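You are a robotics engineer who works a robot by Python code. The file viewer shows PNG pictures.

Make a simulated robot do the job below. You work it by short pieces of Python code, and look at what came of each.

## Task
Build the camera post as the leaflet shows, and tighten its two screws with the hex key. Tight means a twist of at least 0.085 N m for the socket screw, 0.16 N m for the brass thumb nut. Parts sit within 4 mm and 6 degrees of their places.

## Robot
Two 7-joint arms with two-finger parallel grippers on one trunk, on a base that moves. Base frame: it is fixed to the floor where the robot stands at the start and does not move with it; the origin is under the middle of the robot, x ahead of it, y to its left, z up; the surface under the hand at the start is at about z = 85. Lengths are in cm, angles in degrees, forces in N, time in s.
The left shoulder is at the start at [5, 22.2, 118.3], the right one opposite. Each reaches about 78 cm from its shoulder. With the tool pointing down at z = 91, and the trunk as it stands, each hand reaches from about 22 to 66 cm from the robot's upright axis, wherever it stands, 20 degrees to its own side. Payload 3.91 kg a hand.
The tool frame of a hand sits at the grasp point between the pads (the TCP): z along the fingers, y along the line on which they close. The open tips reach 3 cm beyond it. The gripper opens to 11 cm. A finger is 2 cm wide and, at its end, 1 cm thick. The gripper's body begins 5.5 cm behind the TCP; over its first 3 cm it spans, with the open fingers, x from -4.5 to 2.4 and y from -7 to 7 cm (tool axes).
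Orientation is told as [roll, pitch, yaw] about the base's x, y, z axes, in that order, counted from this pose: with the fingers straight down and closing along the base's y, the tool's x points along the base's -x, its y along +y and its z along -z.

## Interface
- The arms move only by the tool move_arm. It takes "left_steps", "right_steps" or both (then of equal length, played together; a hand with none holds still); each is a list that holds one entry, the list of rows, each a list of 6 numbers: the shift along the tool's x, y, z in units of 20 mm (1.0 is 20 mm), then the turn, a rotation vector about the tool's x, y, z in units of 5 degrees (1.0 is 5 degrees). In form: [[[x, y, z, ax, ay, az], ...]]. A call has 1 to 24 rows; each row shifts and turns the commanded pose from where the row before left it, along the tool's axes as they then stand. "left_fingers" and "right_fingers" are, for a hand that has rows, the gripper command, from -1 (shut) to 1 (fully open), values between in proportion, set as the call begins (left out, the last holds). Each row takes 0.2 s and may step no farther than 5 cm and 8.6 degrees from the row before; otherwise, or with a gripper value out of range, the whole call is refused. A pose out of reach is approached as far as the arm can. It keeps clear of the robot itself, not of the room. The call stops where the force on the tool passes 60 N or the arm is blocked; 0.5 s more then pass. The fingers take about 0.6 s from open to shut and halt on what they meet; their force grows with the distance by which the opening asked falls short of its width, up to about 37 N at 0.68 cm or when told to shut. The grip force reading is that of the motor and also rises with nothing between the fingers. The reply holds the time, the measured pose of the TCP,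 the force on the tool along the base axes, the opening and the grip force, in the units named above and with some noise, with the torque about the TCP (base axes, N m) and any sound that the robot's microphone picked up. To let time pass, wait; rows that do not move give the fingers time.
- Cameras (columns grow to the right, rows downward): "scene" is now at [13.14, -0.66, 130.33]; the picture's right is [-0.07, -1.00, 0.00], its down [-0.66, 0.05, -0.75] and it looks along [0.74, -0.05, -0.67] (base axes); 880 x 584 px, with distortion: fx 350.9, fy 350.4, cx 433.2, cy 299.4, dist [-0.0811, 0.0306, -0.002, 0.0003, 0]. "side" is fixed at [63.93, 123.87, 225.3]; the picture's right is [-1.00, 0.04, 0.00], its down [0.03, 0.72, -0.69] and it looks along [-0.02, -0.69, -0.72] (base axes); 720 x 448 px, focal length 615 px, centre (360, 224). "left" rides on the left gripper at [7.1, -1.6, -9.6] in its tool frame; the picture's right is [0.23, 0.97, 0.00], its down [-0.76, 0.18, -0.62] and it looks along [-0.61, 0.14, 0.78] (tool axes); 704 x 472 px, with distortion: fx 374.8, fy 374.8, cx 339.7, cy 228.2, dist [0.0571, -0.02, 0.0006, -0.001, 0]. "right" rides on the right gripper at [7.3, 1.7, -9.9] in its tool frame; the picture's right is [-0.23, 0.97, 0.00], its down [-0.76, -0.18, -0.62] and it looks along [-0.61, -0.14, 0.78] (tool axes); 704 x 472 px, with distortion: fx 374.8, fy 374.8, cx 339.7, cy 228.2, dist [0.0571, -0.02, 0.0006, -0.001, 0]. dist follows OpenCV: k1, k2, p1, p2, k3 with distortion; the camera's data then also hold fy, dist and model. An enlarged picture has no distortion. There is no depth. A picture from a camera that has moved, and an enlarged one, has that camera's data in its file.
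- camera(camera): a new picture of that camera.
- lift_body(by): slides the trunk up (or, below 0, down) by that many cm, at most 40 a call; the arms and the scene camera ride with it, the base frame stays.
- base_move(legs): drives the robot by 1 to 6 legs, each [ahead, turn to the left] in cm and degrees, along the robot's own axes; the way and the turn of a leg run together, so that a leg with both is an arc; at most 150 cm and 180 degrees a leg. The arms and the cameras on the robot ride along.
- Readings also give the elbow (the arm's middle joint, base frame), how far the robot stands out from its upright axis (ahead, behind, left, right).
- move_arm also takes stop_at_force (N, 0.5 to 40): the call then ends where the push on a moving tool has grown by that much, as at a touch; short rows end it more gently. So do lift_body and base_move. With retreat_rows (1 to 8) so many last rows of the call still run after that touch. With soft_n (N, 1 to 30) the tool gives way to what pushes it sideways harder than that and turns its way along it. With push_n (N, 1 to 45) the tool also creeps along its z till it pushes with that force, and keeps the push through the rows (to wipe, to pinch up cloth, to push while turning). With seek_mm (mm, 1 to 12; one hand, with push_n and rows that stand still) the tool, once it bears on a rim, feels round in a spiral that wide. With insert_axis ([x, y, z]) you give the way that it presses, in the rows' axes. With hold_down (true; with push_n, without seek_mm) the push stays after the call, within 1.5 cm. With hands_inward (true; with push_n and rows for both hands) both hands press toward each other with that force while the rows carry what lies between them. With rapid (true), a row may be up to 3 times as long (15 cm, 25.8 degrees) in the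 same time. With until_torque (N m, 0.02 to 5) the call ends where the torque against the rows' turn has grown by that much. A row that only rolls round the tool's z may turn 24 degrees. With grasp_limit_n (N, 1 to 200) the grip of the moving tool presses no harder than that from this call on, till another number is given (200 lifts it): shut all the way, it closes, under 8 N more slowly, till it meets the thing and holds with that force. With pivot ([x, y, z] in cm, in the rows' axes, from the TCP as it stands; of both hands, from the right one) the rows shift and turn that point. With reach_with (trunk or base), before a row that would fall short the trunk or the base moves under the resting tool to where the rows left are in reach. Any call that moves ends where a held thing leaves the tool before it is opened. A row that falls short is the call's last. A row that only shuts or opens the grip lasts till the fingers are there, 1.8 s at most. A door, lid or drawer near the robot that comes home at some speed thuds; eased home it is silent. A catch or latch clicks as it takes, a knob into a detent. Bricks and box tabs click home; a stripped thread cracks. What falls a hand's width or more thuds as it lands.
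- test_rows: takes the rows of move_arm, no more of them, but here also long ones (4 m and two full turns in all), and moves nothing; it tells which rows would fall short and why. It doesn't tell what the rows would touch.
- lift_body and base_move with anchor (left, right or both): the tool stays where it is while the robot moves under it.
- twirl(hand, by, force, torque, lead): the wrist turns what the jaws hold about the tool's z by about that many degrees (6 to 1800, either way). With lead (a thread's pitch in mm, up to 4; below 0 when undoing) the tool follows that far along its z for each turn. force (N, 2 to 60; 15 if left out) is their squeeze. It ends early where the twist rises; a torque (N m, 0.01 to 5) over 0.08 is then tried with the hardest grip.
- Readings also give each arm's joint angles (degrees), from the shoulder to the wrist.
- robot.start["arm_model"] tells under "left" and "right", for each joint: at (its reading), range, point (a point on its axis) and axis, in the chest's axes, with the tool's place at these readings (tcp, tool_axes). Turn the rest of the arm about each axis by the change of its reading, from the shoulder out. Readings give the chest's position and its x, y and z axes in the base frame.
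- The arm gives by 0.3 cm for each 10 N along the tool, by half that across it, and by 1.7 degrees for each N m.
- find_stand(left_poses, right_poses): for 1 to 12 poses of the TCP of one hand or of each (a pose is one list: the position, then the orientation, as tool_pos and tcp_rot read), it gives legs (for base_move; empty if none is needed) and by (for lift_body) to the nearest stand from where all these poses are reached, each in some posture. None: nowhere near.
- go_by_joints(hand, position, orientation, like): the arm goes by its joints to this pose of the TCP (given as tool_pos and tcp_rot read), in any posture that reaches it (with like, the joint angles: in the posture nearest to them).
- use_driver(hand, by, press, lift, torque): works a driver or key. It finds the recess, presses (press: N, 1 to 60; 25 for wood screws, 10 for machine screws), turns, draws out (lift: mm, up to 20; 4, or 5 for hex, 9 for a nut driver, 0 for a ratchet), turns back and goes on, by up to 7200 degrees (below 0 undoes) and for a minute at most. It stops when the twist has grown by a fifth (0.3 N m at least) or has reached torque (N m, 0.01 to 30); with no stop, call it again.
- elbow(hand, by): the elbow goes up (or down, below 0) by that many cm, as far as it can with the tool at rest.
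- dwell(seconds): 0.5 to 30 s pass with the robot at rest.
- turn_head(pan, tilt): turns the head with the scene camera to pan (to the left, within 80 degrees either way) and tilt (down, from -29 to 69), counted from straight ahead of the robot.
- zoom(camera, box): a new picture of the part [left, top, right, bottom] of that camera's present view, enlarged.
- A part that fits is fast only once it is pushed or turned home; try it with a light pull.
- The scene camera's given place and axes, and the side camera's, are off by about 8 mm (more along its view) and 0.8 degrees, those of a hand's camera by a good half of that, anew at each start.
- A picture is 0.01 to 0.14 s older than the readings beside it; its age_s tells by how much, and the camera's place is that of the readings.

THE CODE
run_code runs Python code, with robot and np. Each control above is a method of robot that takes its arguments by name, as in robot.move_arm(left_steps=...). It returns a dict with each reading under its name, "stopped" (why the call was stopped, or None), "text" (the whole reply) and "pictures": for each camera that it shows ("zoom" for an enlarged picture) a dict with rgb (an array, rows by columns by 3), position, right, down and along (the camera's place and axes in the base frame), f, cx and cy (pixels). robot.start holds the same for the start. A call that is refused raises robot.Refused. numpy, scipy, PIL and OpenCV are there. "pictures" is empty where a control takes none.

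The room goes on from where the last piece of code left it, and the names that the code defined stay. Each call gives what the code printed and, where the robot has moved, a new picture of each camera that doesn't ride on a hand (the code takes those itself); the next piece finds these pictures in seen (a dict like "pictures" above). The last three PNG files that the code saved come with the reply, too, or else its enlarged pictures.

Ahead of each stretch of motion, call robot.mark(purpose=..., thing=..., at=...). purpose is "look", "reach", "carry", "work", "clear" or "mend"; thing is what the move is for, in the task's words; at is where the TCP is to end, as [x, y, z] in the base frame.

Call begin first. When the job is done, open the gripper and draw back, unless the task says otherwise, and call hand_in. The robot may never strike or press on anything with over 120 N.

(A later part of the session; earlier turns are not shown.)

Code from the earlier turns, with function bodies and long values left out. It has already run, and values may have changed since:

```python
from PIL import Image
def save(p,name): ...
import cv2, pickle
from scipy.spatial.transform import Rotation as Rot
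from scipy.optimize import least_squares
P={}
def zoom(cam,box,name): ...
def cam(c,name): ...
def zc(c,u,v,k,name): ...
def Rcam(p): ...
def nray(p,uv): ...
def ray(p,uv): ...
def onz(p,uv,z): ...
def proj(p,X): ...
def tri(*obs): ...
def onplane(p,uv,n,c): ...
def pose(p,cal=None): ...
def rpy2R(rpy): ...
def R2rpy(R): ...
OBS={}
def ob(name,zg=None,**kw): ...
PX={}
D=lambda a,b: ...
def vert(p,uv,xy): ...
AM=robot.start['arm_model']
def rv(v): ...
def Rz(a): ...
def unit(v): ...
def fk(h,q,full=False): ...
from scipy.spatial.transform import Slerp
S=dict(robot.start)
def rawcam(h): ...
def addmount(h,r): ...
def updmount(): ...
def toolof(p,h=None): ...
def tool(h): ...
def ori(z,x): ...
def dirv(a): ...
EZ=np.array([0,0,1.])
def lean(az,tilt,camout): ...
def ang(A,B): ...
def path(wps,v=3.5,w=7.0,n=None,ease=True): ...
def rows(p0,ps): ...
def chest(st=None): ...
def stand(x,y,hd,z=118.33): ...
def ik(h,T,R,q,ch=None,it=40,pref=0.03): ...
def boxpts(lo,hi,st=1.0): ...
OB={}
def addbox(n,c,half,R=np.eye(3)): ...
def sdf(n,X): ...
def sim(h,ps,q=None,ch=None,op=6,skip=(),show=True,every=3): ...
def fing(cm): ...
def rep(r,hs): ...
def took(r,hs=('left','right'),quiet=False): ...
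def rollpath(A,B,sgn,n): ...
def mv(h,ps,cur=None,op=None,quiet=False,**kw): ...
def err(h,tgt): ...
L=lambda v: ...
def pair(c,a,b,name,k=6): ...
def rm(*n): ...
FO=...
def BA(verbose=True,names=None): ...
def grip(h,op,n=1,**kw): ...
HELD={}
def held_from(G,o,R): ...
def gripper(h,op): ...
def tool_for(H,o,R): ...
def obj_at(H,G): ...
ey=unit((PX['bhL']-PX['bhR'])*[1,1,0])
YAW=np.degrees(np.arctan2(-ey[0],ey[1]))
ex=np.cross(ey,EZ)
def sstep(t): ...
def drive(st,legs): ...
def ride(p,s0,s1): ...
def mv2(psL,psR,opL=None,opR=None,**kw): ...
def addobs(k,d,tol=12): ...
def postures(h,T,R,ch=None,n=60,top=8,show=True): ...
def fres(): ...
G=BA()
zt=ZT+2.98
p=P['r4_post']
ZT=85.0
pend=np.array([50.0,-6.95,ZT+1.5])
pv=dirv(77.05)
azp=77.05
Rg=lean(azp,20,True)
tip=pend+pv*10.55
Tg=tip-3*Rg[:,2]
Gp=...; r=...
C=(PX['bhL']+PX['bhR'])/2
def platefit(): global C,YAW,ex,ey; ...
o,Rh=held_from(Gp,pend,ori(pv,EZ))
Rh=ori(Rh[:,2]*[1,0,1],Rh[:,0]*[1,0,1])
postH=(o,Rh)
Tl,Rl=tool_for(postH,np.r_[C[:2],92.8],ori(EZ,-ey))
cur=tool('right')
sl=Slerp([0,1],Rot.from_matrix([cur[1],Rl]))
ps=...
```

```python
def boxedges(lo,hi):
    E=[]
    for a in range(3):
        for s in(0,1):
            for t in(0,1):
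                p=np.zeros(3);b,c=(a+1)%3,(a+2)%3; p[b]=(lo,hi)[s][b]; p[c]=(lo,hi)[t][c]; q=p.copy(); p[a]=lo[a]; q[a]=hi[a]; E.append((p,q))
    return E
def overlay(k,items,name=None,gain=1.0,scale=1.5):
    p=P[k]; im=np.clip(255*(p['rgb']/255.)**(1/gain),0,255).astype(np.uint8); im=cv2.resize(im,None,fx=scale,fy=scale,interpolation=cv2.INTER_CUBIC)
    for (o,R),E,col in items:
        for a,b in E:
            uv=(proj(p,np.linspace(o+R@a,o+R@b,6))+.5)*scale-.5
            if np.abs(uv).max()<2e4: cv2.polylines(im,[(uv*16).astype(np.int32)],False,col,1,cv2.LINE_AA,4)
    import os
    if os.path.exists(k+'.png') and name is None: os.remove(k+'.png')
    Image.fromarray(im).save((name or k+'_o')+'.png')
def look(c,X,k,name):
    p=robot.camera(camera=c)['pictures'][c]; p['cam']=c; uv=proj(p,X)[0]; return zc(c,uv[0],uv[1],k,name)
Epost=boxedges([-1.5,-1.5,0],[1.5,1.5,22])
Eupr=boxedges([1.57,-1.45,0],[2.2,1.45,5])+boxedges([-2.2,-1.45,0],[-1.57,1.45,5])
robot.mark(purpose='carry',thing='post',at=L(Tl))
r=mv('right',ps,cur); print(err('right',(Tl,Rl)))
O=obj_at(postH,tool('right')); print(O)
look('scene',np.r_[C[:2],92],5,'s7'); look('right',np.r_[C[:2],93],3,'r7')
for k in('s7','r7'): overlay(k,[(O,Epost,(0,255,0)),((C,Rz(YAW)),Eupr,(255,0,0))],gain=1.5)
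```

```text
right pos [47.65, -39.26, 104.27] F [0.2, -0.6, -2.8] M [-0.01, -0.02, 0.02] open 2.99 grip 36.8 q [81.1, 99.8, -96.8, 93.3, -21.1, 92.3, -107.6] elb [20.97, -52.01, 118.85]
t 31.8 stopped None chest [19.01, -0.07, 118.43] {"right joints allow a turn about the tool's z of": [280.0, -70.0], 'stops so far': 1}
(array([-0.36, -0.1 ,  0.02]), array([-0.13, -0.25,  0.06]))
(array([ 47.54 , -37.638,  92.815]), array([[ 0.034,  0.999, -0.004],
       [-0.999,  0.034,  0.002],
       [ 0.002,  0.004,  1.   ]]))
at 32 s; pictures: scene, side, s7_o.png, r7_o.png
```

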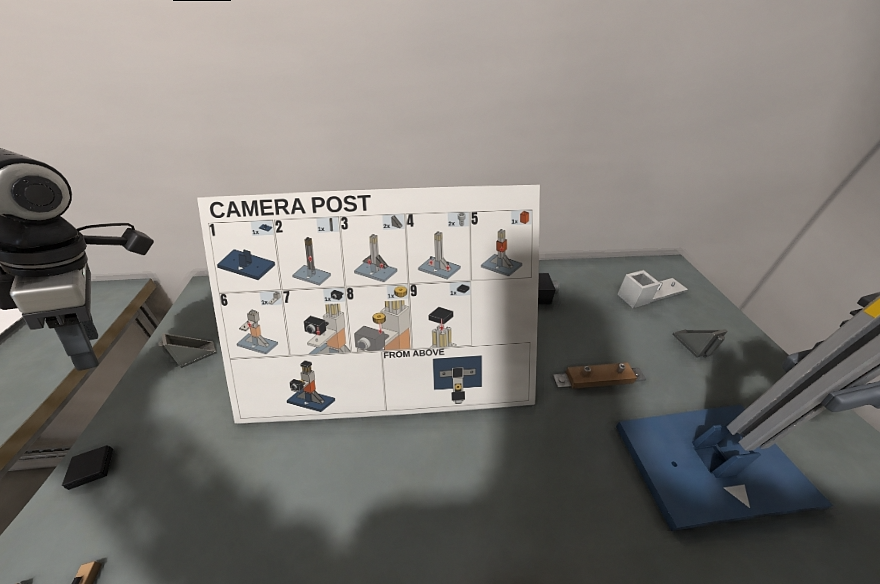

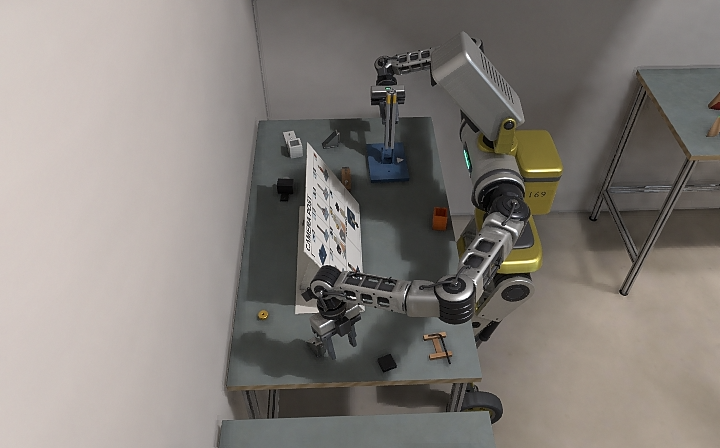

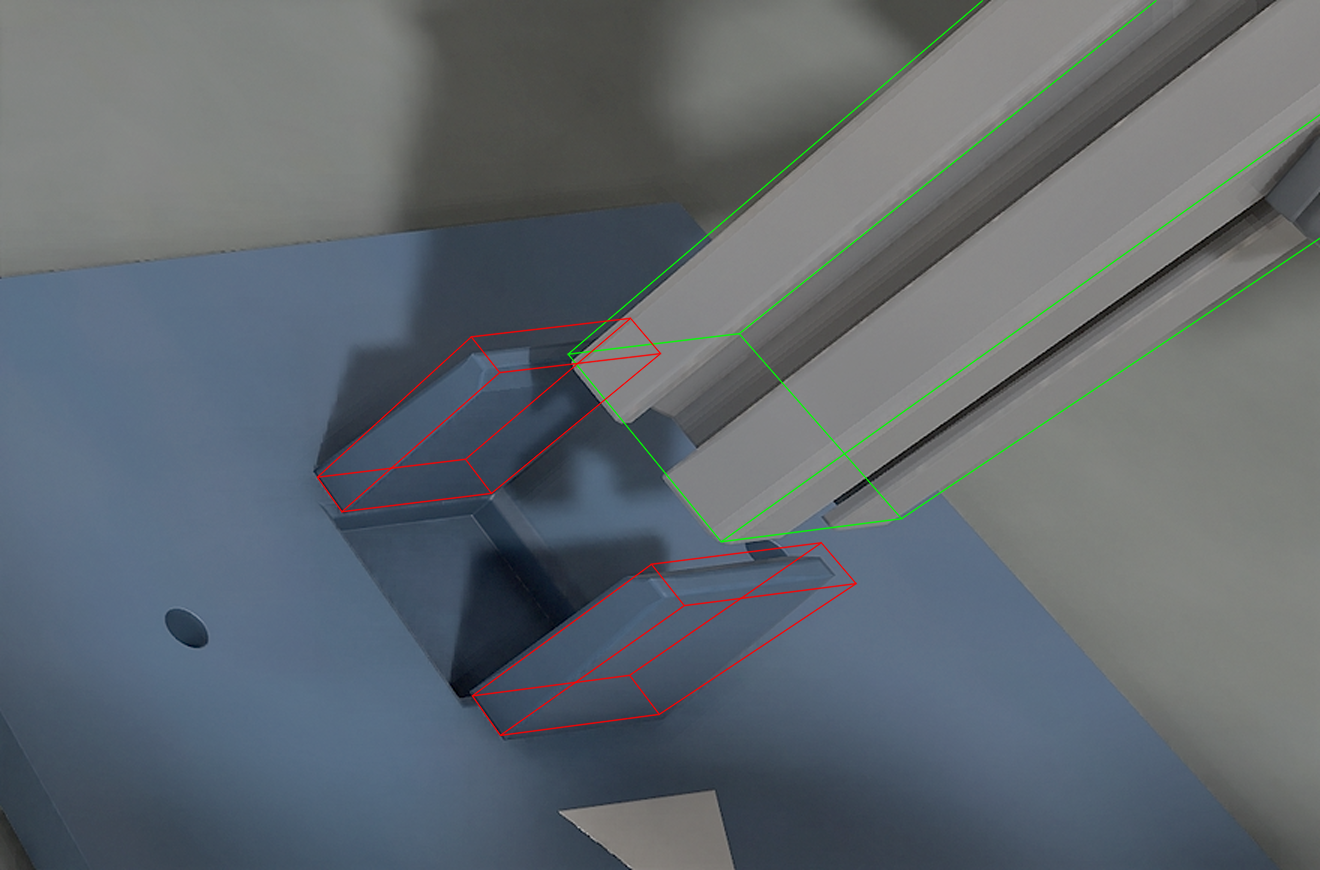

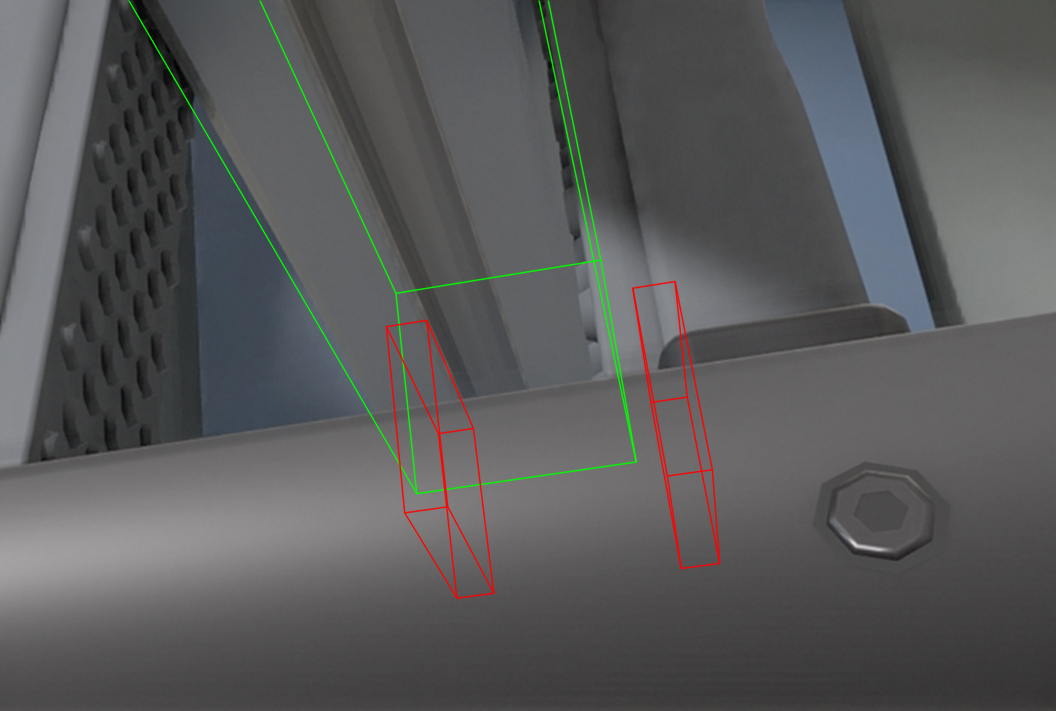

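```python
def objpath(H,h,pts,R,v=1.0):
    cur=tool(h); w=[cur]+[tool_for(H,np.array(p,float),R) for p in pts]; return path(w,v=v,ease=False),cur
Rp=ori(EZ,-ey)
robot.mark(purpose='carry',thing='post',at=L(Tl-EZ*6.8))
ps,cur=objpath(postH,'right',[np.r_[C[:2],92.2],np.r_[C[:2],87.0]],Rp,v=.6)
r=mv('right',ps,cur,stop_at_force=5); O=obj_at(postH,tool('right')); print(O[0]-C,O[1][:,2])
if not r['stopped']:
    ps,cur=objpath(postH,'right',[np.r_[C[:2],86.7],np.r_[C[:2],85.6]],Rp,v=.15)
    r=mv('right',ps,cur,stop_at_force=6); O=obj_at(postH,tool('right')); print(O[0]-C,O[1][:,2])
look('scene',np.r_[C[:2],89],6,'s8'); overlay('s8',[(O,Epost,(0,255,0))],gain=1.5)
```

```text
right pos [48.02, -39.22, 98.47] F [-0.8, 0.5, -2.2] M [-0.01, 0.07, 0.05] open 2.99 grip 37.1 q [75.5, 94.7, -103.1, 88.5, -19.4, 88.2, -118.6] elb [23.4, -51.76, 118.15]
t 34.5 stopped None chest [19.0, -0.08, 118.43] {"right joints allow a turn about the tool's z of": [290.0, -50.0], 'stops so far': 1}
[0.058 0.14  0.483] [ 0.    -0.004  1.   ]
right pos [48.08, -39.33, 97.32] F [-0.5, 0.8, 0.5] M [-0.05, 0.05, 0.0] open 2.99 grip 36.9 q [74.2, 93.6, -104.1, 87.3, -18.9, 87.6, -120.8] elb [24.13, -51.94, 118.15]
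t 37.2 stopped stopped in row 10 (right hand): the force on the tool changed by as much as was asked; the commanded pose now lies on the row's line, as far along as the tool got chest [19.01, -0.06, 118.43] {"right joints allow a turn about the tool's z of": [290.0, -50.0], 'stops so far': 1, 'stopped in row 10 (right hand)': "the force on the tool changed by as much as was asked; the commanded pose now lies on the row's line, as far along as the tool got"}
[ 0.083  0.071 -0.756] [-0.001 -0.003  1.   ]
at 37 s; pictures: scene, side, s8_o.png
```

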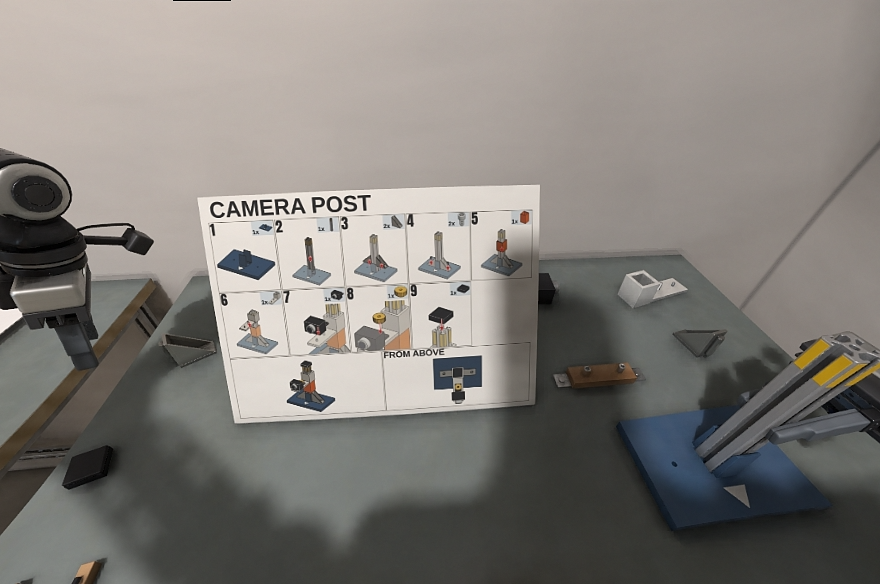

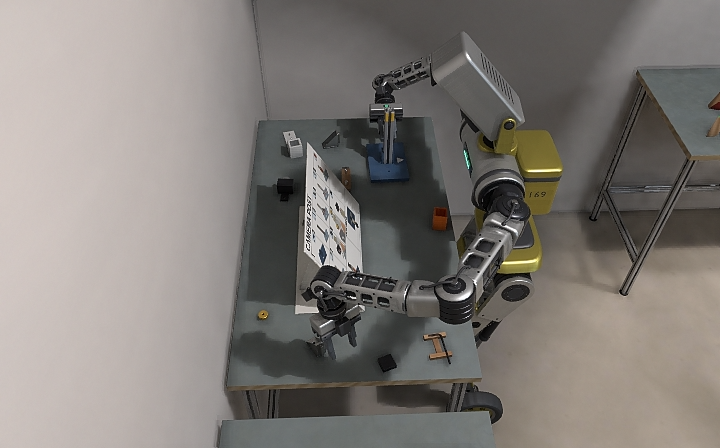

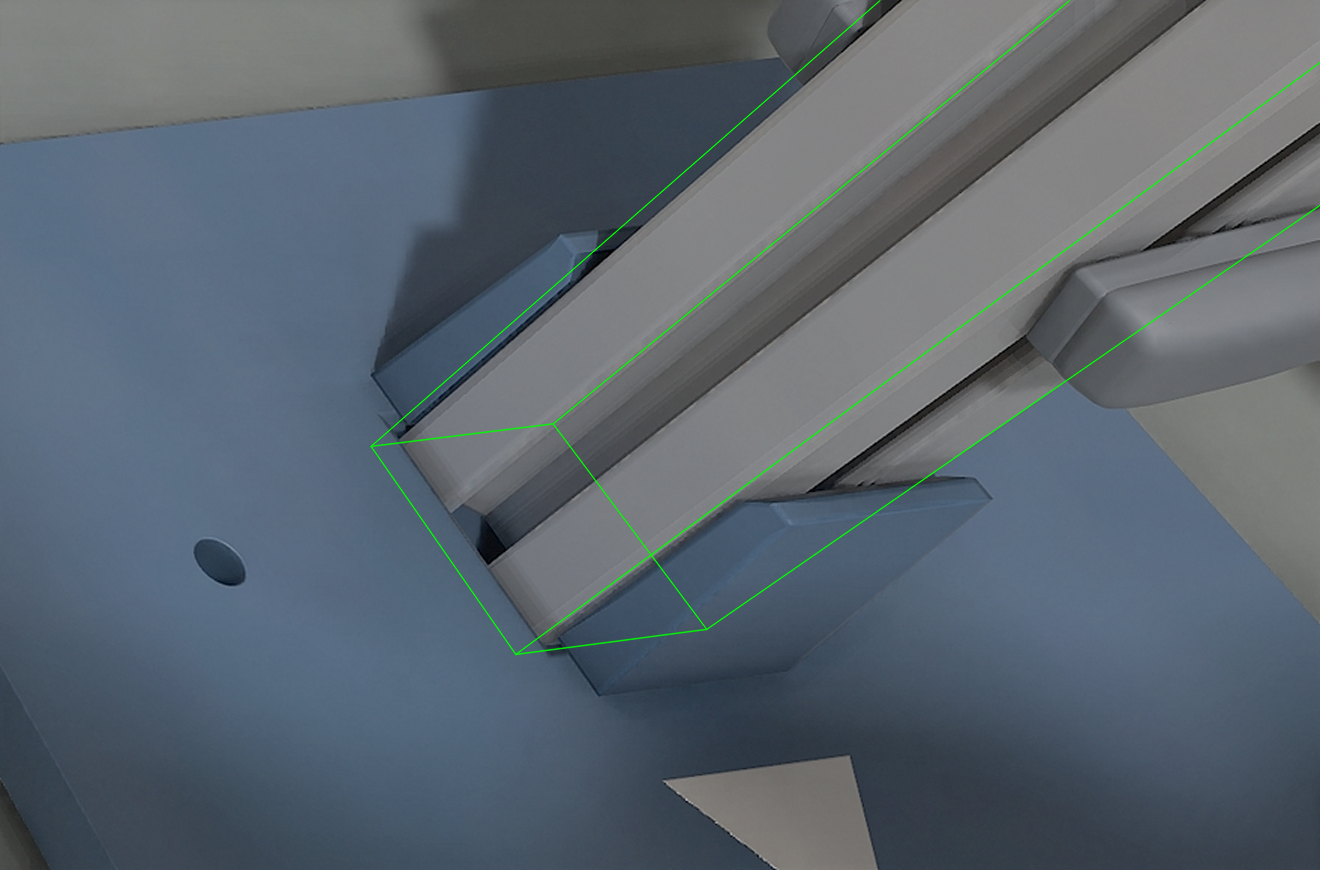

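```python
zc('scene',700,342,6,'s9_gR'); zc('scene',188,348,6,'s9_gL'); zc('right',330,90,2.5,'r9')
```

```text
at 37 s; pictures: s9_gR.png, s9_gL.png, r9.png
```

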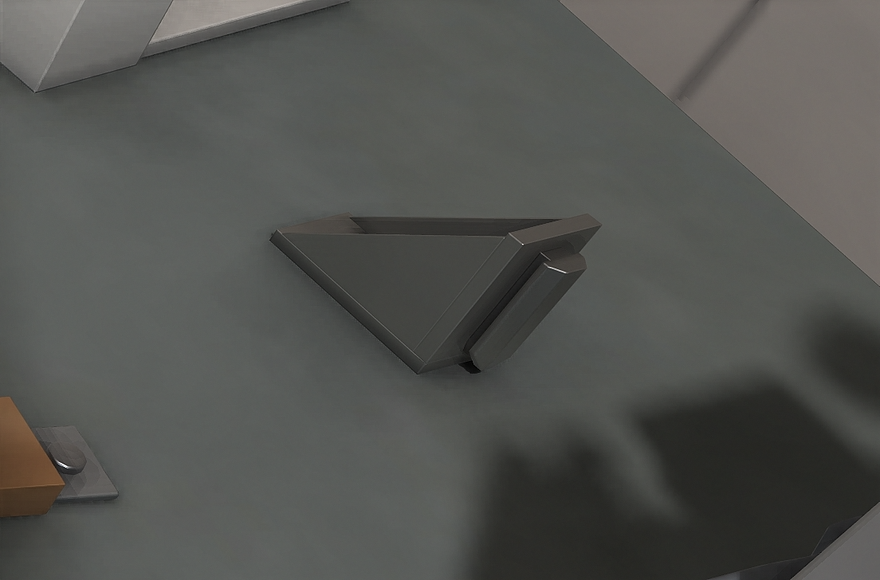

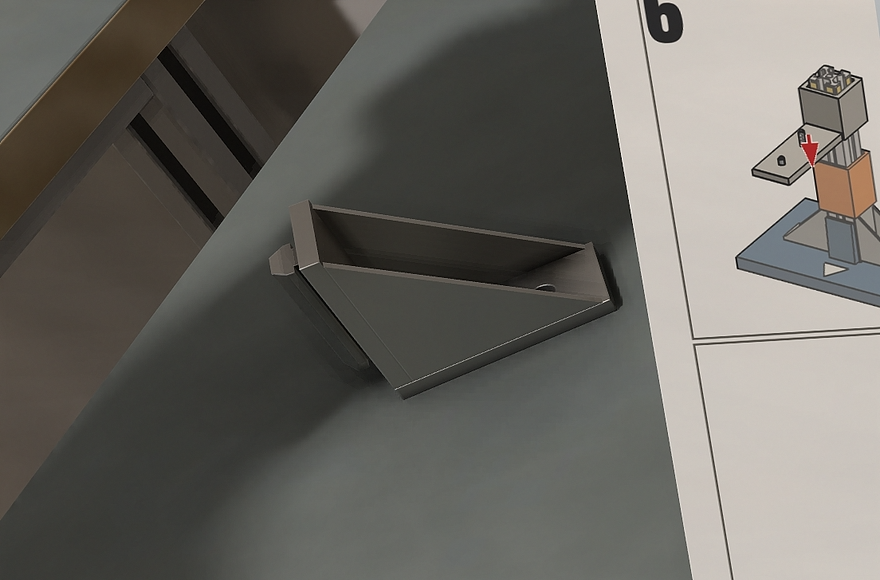

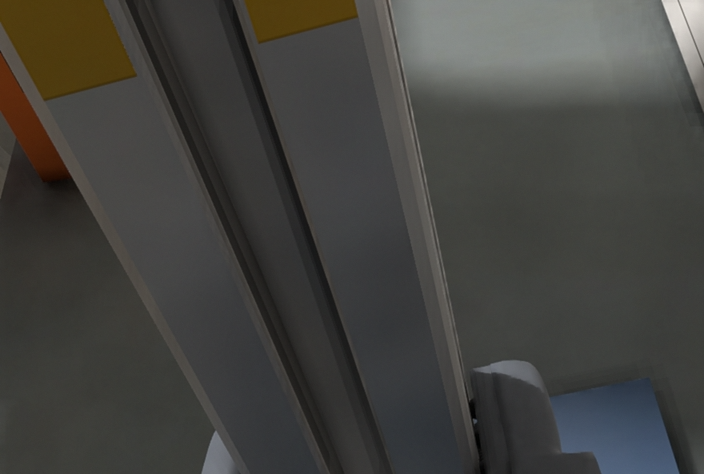

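```python
def gpt(n,d):
    Lg,Hg,Wg,tb,tf=d; sy={'L':1,'R':-1}[n[-1]]*Wg/2
    return {'bb':[0,sy,0],'tb':[Lg,sy,0],'bt':[0,sy,Hg],'it':[tb,sy,Hg],'tt':[Lg,sy,tf]}[n[:2]]
oR=[('s9_gR',dict(bbL=(417,373),tbL=(271,239),btL=(523,245),btR=(602,224),itL=(509,235),itR=(587,214),ttL=(277,232),ttR=(350,214))),
('s_gusR',dict(bbL=(413,355),tbL=(308,266),btL=(476,229),btR=(544,217))),('d_gusR',dict(bbL=(520,253),tbL=(428,265),btL=(517,178),btR=(506,151))),('r_gus',dict(bbL=(385,153),btL=(361,306),btR=(271,333)))]
oL=[('s9_gL',dict(bbR=(403,399),tbR=(615,309),btR=(300,267),btL=(290,207),itR=(321,263),itL=(309,202),ttR=(611,300),ttL=(592,243))),
('s_gusL',dict(bbR=(406,374),tbR=(573,314),btR=(346,245),btL=(323,206))),('d_gusL',dict(bbR=(566,347),btR=(558,276),btL=(504,305)))]
def gres(x):
    r=[]
    for ob_,ps_ in((oR,x[:3]),(oL,x[3:6])):
        for k,d in ob_:
            for n,uv in d.items(): r.append(proj(P[k],np.r_[ps_[:2],ZT]+Rz(ps_[2])@gpt(n,x[6:]))[0]-uv)
    return np.concatenate(r)
s=least_squares(gres,[65,-48.8,11,70.5,37.4,-57,5.6,5.5,2.8,.5,.4],loss='soft_l1'); print(s.x,np.abs(s.fun).max(),s.fun.std())
GD=s.x[6:]; gR=(np.r_[s.x[:2],ZT],Rz(s.x[2])); gL=(np.r_[s.x[3:5],ZT],Rz(s.x[5])); azR,azL=s.x[2],s.x[5]
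def loc(O,X): return O[1].T@(X-O[0])
def locplane(k,uv,O,ax,val):
    o,d=ray(P[k],uv); o=loc(O,o); d=O[1].T@d; return o+d*(val-o[ax])/d[ax]
print('hole',locplane('d_gusL',(490,289),gL,2,GD[4]),locplane('s9_gL',(545,289),gL,2,GD[4]))
def crop(k,box,z,gain=1.6):
    im=np.clip(255*(P[k]['rgb']/255.)**(1/gain),0,255).astype(np.uint8)[box[1]:box[3],box[0]:box[2]]; return cv2.resize(im,None,fx=z,fy=z,interpolation=cv2.INTER_CUBIC)
Image.fromarray(np.hstack([crop('s9_gR',(440,200,620,390),4),crop('r_gus',(250,150,400,340),4)])).save('t1.png')
Image.fromarray(np.hstack([crop('s_gusL',(295,195,425,385),4),crop('d_gusL',(490,260,585,355+0),8)[:760],crop('d_gusR',(490,160,537,255),8)])).save('t2.png')
```

```text
[ 64.768 -48.786  10.776  70.351  37.639 -58.268   5.525   5.53    2.75    0.441   0.398] 7.520771445049604 1.3764613081647759
hole [ 4.092 -0.086  0.398] [4.039 0.239 0.398]
at 37 s; pictures: t1.png, t2.png
```

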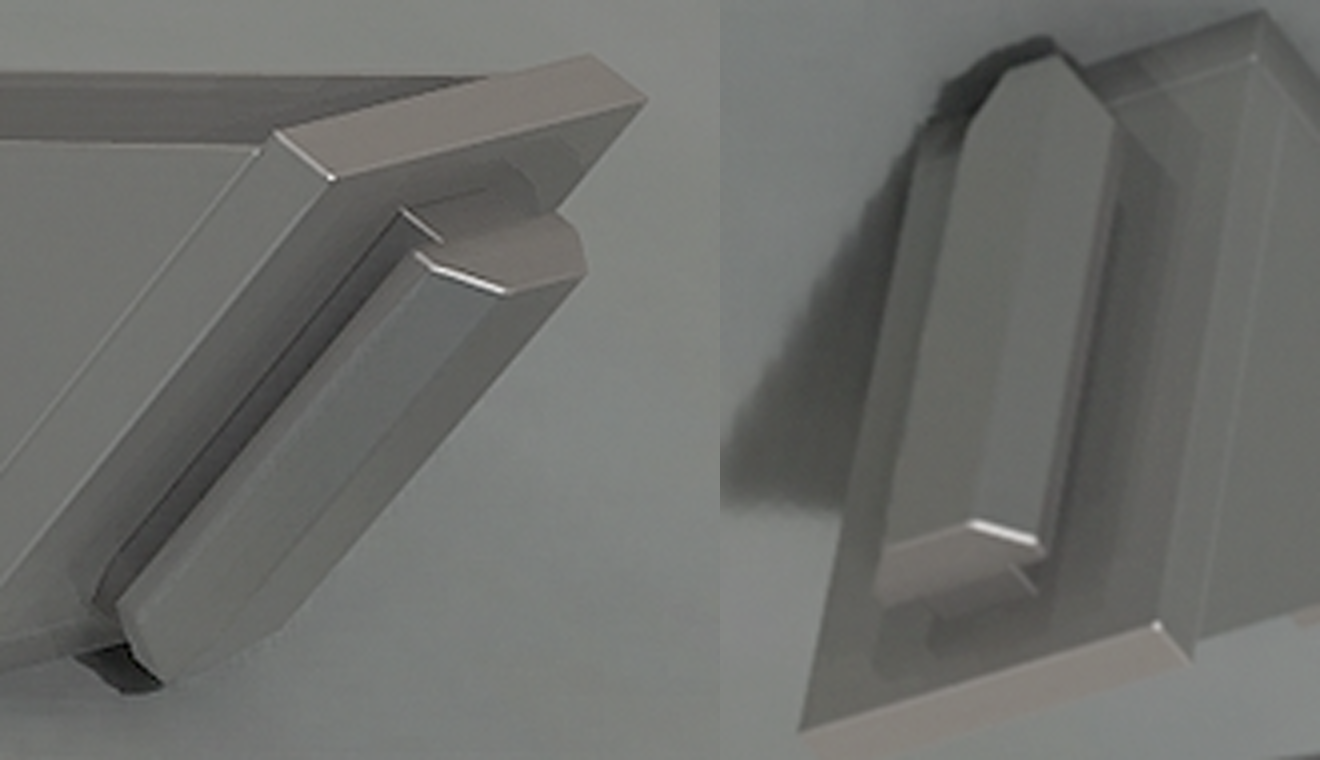

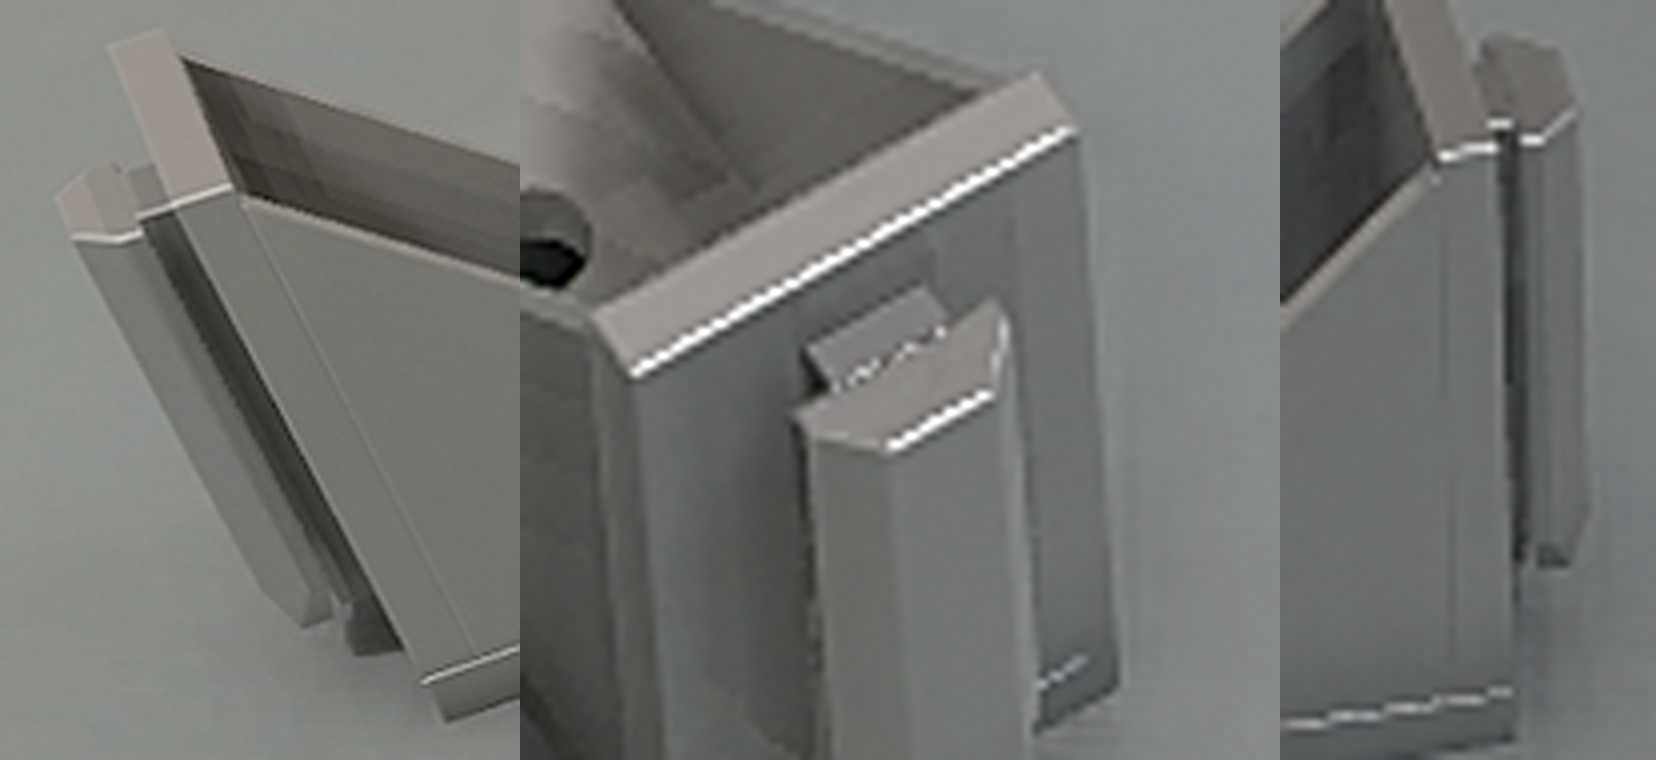

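```python
HELD['right']=None; ZP=85.75; PT=ZP+22
addbox('post',[C[0],C[1],ZP+11],[1.5,1.5,11],Rz(YAW))
def gusgrasp(g,az,phi=20,s0=1.7,h0=.75):
    R=lean(az,phi,True); return g[0]+g[1]@[s0,0,h0]-3*R[:,2],R
GR=gusgrasp(gR,azR); GL=gusgrasp(gL,azL); print(GR[0],GL[0])
addbox('gR',gR[0]+gR[1]@[1.5,0,2.75],[2.3,1.4,2.75],gR[1]); addbox('gL',gL[0]+gL[1]@[1.5,0,2.75],[2.3,1.4,2.75],gL[1])
cR=tool('right'); cL=tool('left')
sl=Slerp([0,1],Rot.from_matrix([cR[1],GR[1]]))
psR=path([cR,(cR[0]-cR[1][:,2]*5,cR[1]),(np.array([55,-50,100.]),sl(.4).as_matrix()),(GR[0]+[-1.5,-.3,7.5],GR[1]),GR],v=3,w=7); print(len(psR))
q=sim('right',psR,op=4.8)
psL=path([cL,(GL[0]+[-1.7,3.2,8],GL[1]),(GL[0]+[-.4,.65,4],GL[1]),GL],n=len(psR))
q=sim('left',psL,op=4.8,every=5)
print(robot.test_rows(left_steps=[rows(cL,psL[1::2]+[GL])],right_steps=[rows(cR,psR[1::2]+[GR])])['text'])
```

```text
[ 67.446 -48.276  88.569] [71.785 35.321 88.569]
23
0 [ 48.  -40.9  97.9] [  75.   94. -103.   84.  -19.   91. -121.] elb [ 24. -52. 118.] err 0.00
3 [ 49.1 -46.4  99.5] [  78.   94.  -99.   75.  -26.   96. -110.] elb [ 24. -52. 118.] err 0.00
6 [ 52.5 -49.3  99.9] [ 81.  92. -93.  73. -39.  92. -89.] elb [ 25. -52. 118.] err 0.00
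9 [ 55.9 -50.  100. ] [ 84.  88. -89.  74. -55.  90. -66.] elb [ 27. -52. 118.] err 0.00
12 [ 59.4 -49.7  99.5] [ 87.  80. -89.  74. -70.  91. -44.] elb [ 31. -51. 118.] err 0.00
15 [ 62.8 -49.1  98.3] [ 89.  69. -92.  68. -81.  96. -26.] elb [ 37. -49. 118.] err 0.00
18 [ 65.6 -48.6  96.4] [ 90.  54. -99.  54. -87. 101. -14.] elb [ 43. -45. 118.] err 0.00
21 [ 67.3 -48.3  89.8] [  82.   45. -101.   39.  -87.   94.  -17.] elb [ 46. -42. 115.] err 0.00
22 [ 67.4 -48.3  88.6] [  80.   43. -101.   36.  -86.   93.  -18.] elb [ 47. -41. 114.] err 0.00
close: {('fing', 'post'): (0.87, 0), ('fing', 'gR'): (0.98, 20), ('fing', 'table'): (0.41, 22), ('upper', 'post'): (1.21, 22), ('fore', 'post'): (2.4, 22)}
0 [65.5 42.  97.5] [  97.   59. -106.   81.   87.  -94.  145.] elb [ 41.  47. 120.] err 0.00
5 [68.7 39.9 97.1] [  96.   49. -107.   72.   87.  -94.  144.] elb [ 45.  43. 120.] err 0.00
10 [70.5 37.8 96. ] [  95.   43. -109.   67.   88.  -94.  145.] elb [ 47.  41. 120.] err 0.00
15 [71.4 36.  92.8] [  91.   39. -110.   63.   88.  -90.  146.] elb [ 48.  39. 118.] err 0.00
20 [71.8 35.4 89.4] [  87.   36. -110.   59.   88.  -87.  146.] elb [ 49.  38. 117.] err 0.00
22 [71.8 35.3 88.6] [  86.   35. -110.   58.   88.  -86.  146.] elb [ 49.  38. 116.] err 0.00
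close: {('fing', 'gL'): (0.97, 14), ('drum', 'leaf'): (0.75, 18), ('fore', 'leaf'): (2.03, 18), ('fing', 'table'): (0.41, 22)}
every row is in reach
at 37 s; pictures: scene, side
```

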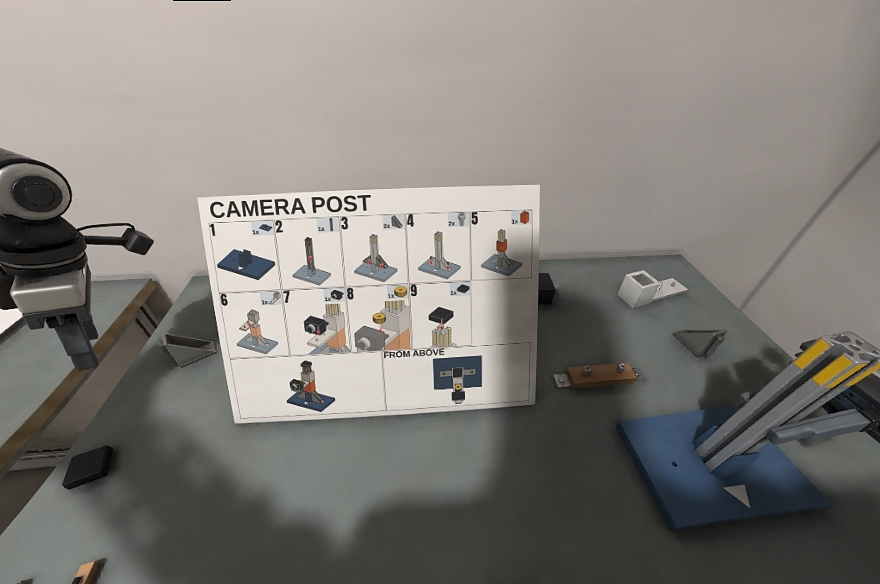

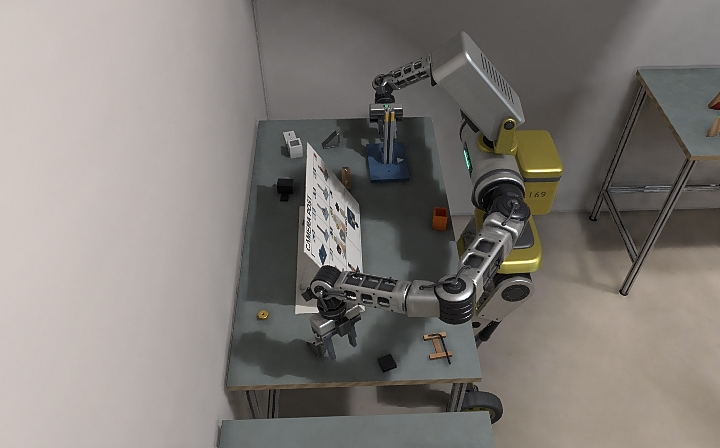

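```python
def cyl(c,ax,r,hl,n=16):
    u=unit(np.cross(ax,[.3,.5,.8])); v=np.cross(ax,u); a=np.linspace(0,2*np.pi,n,endpoint=False)
    return np.array([c+ax*z+rr*(u*np.cos(t)+v*np.sin(t)) for t in a for z,rr in((-hl,r),(0,r),(hl,r),(-hl,r/2),(hl,r/2),(-hl-1.5,1.2),(hl+1.5,1.2))])
def armparts(h,q,ch):
    _,_,pts,axs=fk(h,q,True); pts=pts@ch[1].T+ch[0]; axs=axs@ch[1].T
    return {'fore':(np.linspace(pts[3],pts[5],20)[:-1],np.linspace(5,3.6,20)[:-1]),'upper':(np.linspace(pts[1],pts[3],15),5.2),'elbow':(cyl(pts[3],axs[3],4.9,4.3),0),'drum':(cyl(pts[5],axs[5],3.2,3.0),0)},pts
def sim(h,ps,q=None,ch=None,op=6,skip=(),show=True,every=3,lim=2.5):
    q=np.array(q if q is not None else S[h+'_joint angles']); ch=ch or chest(); g=gripper(h,op); best={}; rg=np.array(AM[h]['range']); mm=(999,)
    for i,(T,R) in enumerate(ps):
        q,e=ik(h,T,R,q,ch); parts,pts=armparts(h,q,ch); parts.update({k:(v@R.T+T,0) for k,v in g.items()})
        m=np.minimum(q-rg[:,0],rg[:,1]-q); mm=min(mm,(round(m.min()),int(m.argmin())+1,i))
        for k,(X,r) in parts.items():
            for n in OB:
                if n in skip: continue
                d=(sdf(n,X)-r).min()
                if d<best.get((k,n),(lim,))[0]: best[k,n]=(round(float(d),2),i)
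        if show and (i%every==0 or i==len(ps)-1) or e>.1: print(i,T.round(1),q.round(0),'elb',pts[3].round(0),'err %.2f'%e)
    print('close:',best,'joint margin',mm); return q
robot.mark(purpose='clear',thing='post',at=L(cR[0]-cR[1][:,2]*5))
r=grip('right',4.8)
cR=tool('right'); aR=(GR[0]+[-1.2,-.25,7],GR[1]); aL=(GL[0]+[-1.0,1.9,6.5],GL[1])
psR=path([cR,(cR[0]-cR[1][:,2]*5,cR[1]),(np.array([55,-50,100.]),sl(.4).as_matrix()),aR],v=3,w=7); psL=path([cL,aL],n=len(psR))
robot.mark(purpose='reach',thing='gussets',at=L(aR[0]))
r=mv2(psL,psR); print(err('right',aR),err('left',aL))
sim('right',path([aR,GR],v=1.5),op=4.8,lim=5); sim('left',path([aL,(GL[0]+[-.3,.5,3.5],GL[1]),GL],v=1.5),op=4.8)
Egus=[(np.array(a,float),np.array(b,float)) for y in(-1.4,1.4) for a,b in[([0,y,0],[5.5,y,0]),([0,y,0],[0,y,5.5]),([0,y,5.5],[.45,y,5.5]),([.45,y,5.5],[5.5,y,.4]),([5.5,y,.4],[5.5,y,0])]]+[(np.array([s_,-1.4,z]),np.array([s_,1.4,z])) for s_,z in[(0,5.5),(.45,5.5),(5.5,.4),(5.5,0),(0,0)]]
look('right',gR[0]+gR[1]@[2,0,2],2.2,'r10'); look('left',gL[0]+gL[1]@[2,0,2],2.2,'l10')
overlay('r10',[(gR,Egus,(0,255,0))],gain=1.5); overlay('l10',[(gL,Egus,(0,255,0))],gain=1.5)
```

```text
right pos [48.02, -39.23, 97.31] F [0.1, -0.1, 0.0] M [0.03, -0.01, 0.0] open 4.8 grip 0.0 q [74.2, 93.6, -104.0, 87.5, -18.9, 87.4, -120.7] elb [24.34, -51.9, 117.91]
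t 37.8 stopped None chest [19.01, -0.06, 118.43] {'left_mean force': [0.2, 0.4, 0.22], 'right_mean force': [-0.13, -0.12, 0.12], "right joints allow a turn about the tool's z of": [290.0, -50.0], 'stops so far': 1}
left pos [70.58, 37.08, 95.02] F [0.5, -1.2, -0.1] M [-0.04, -0.02, 0.0] open 5.02 grip 0.1 q [91.5, 42.1, -105.5, 65.8, 85.9, -93.6, 145.0] elb [47.28, 40.83, 119.36]
right pos [66.24, -48.64, 95.58] F [0.6, -0.2, -0.1] M [-0.04, -0.02, -0.02] open 4.8 grip 0.0 q [84.8, 50.9, -93.2, 48.1, -92.3, 101.9, -13.4] elb [43.97, -44.5, 117.04]
t 42.3 stopped None chest [19.06, -0.01, 119.09] {"left joints allow a turn about the tool's z of": [310.0, -20.0], "right joints allow a turn about the tool's z of": [180.0, -150.0], 'stops so far': 1}
(array([-0.06, -0.21, -0.01]), array([ 0.12,  0.08, -0.16])) (array([-0.09, -0.01, -0.03]), array([-0.44, -0.06, -0.23]))
0 [ 66.4 -48.5  94.9] [ 84.  51. -94.  48. -92. 101. -13.] elb [ 44. -44. 117.] err 0.00
3 [ 67.  -48.4  91.2] [ 80.  47. -95.  42. -91.  96. -16.] elb [ 46. -43. 115.] err 0.00
6 [ 67.4 -48.3  88.6] [ 78.  43. -95.  35. -90.  93. -18.] elb [ 47. -41. 114.] err 0.00
close: {('elbow', 'post'): (0.74, 6), ('fing', 'gR'): (0.99, 2), ('fore', 'post'): (1.17, 6), ('upper', 'post'): (1.27, 6), ('fing', 'table'): (0.41, 6), ('body', 'gR'): (3.32, 6), ('cam', 'car'): (4.31, 6), ('block', 'gR'): (4.81, 6)} joint margin (14, 6, 0)
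0 [70.9 36.9 94.5] [  91.   41. -106.   65.   86.  -93.  146.] elb [ 48.  40. 119.] err 0.00
3 [71.6 35.6 91.2] [  87.   38. -106.   61.   85.  -89.  146.] elb [ 49.  39. 117.] err 0.00
6 [71.8 35.3 88.6] [  84.   36. -107.   58.   85.  -87.  146.] elb [ 49.  38. 116.] err 0.00
close: {('drum', 'leaf'): (1.22, 3), ('fing', 'gL'): (0.95, 1), ('fore', 'leaf'): (2.24, 4), ('fing', 'table'): (0.41, 6)} joint margin (22, 6, 0)
at 42 s; pictures: scene, side, r10_o.png, l10_o.png
```

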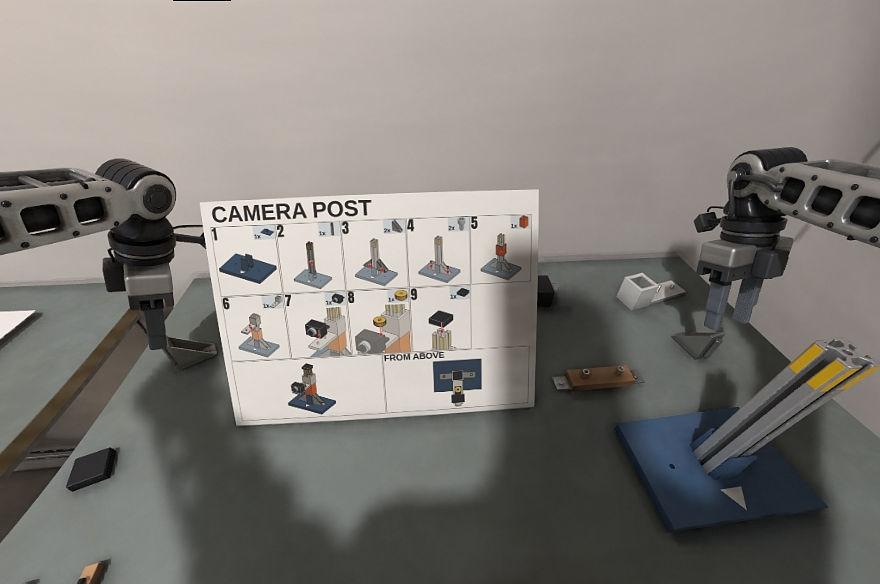

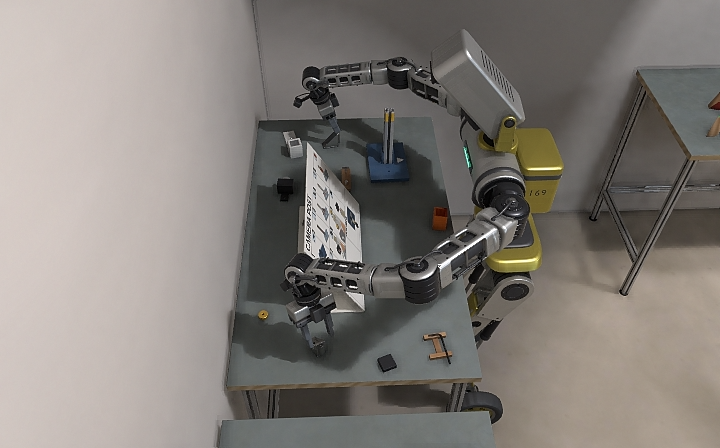

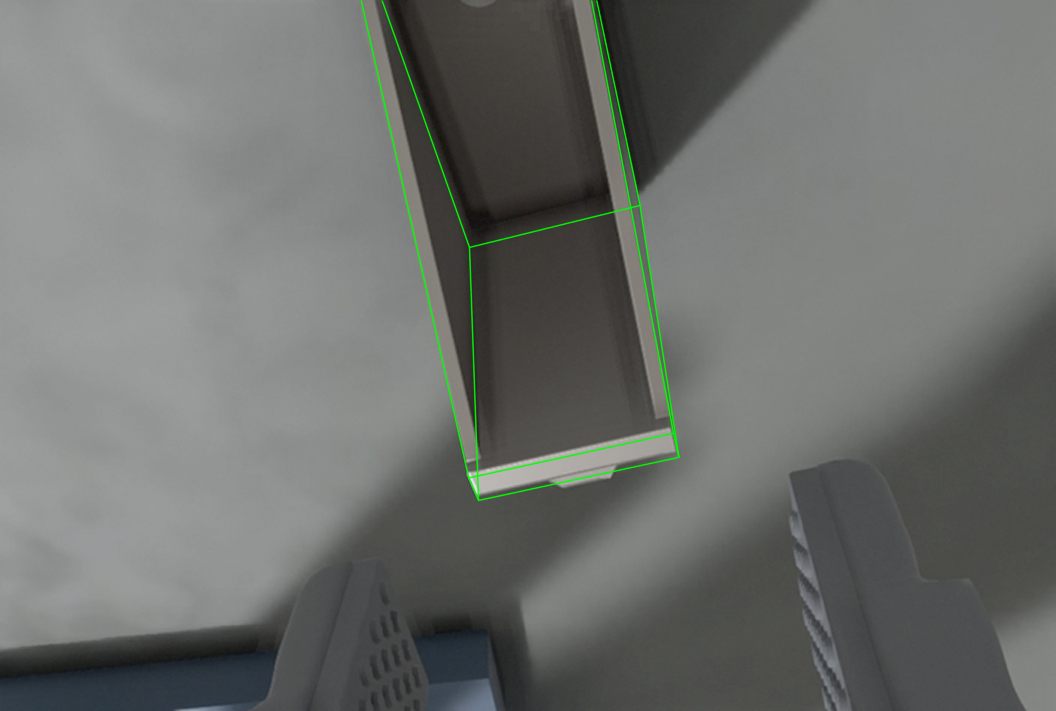

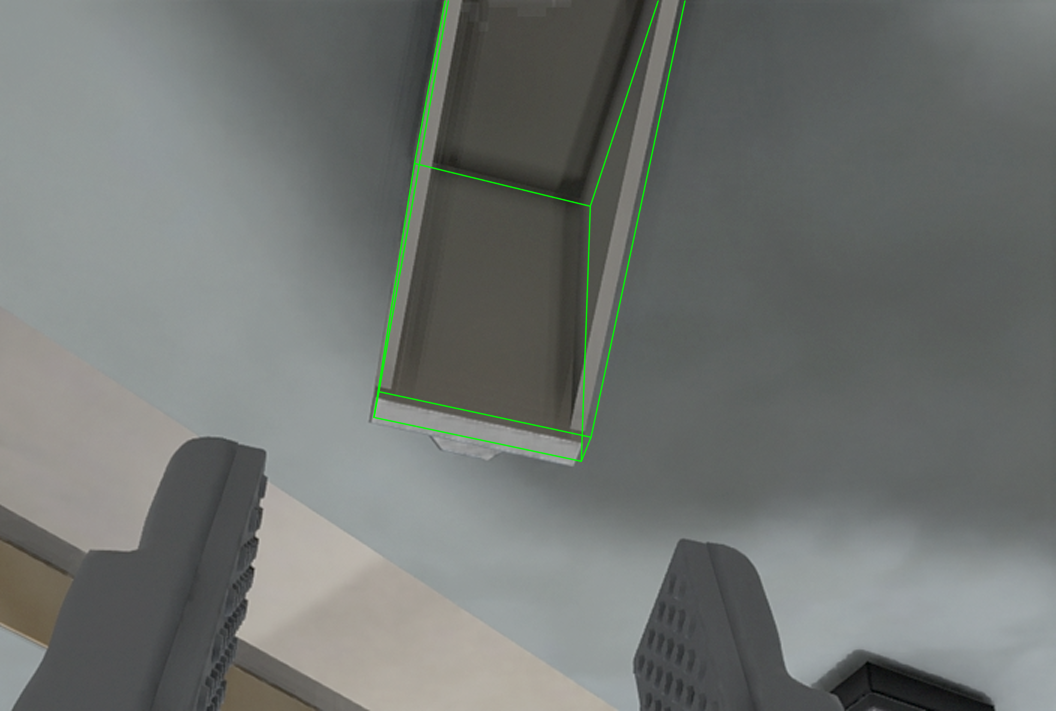

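```python
robot.mark(purpose='reach',thing='gussets',at=L(GR[0]))
r=took(robot.elbow(hand='right',by=6),['right'])
cR=tool('right'); cL=tool('left')
psR=path([cR,(GR[0]+[-.3,0,3.5],GR[1]),GR],v=1.5); psL=path([cL,(GL[0]+[-.3,.5,3.5],GL[1]),GL],n=len(psR))
sim('right',psR,op=4.8,lim=5)
```

```text
right pos [66.32, -48.67, 95.57] F [-0.1, -0.6, 0.9] M [0.01, -0.02, -0.03] open 4.8 grip 0.0 q [103.6, 44.6, -139.4, 48.0, -60.3, 88.1, -16.9] elb [45.79, -42.23, 122.6]
t 43.9 stopped None chest [19.04, 0.02, 118.84] {'stops so far': 1}
0 [ 66.5 -48.6  94.8] [ 101.   45. -137.   47.  -62.   88.  -17.] elb [ 46. -42. 122.] err 0.00
3 [ 67.3 -48.3  91.2] [  93.   42. -131.   40.  -64.   87.  -18.] elb [ 47. -41. 119.] err 0.00
6 [ 67.4 -48.3  88.6] [  88.   40. -128.   35.  -65.   86.  -20.] elb [ 48. -40. 117.] err 0.00
close: {('fing', 'gR'): (0.94, 2), ('fing', 'table'): (0.41, 6), ('elbow', 'post'): (2.49, 6), ('fore', 'post'): (3.25, 6), ('upper', 'post'): (3.78, 6), ('body', 'gR'): (3.32, 6), ('cam', 'car'): (4.31, 6), ('block', 'gR'): (4.81, 6)} joint margin (10, 3, 0)
at 44 s; pictures: scene, side
```

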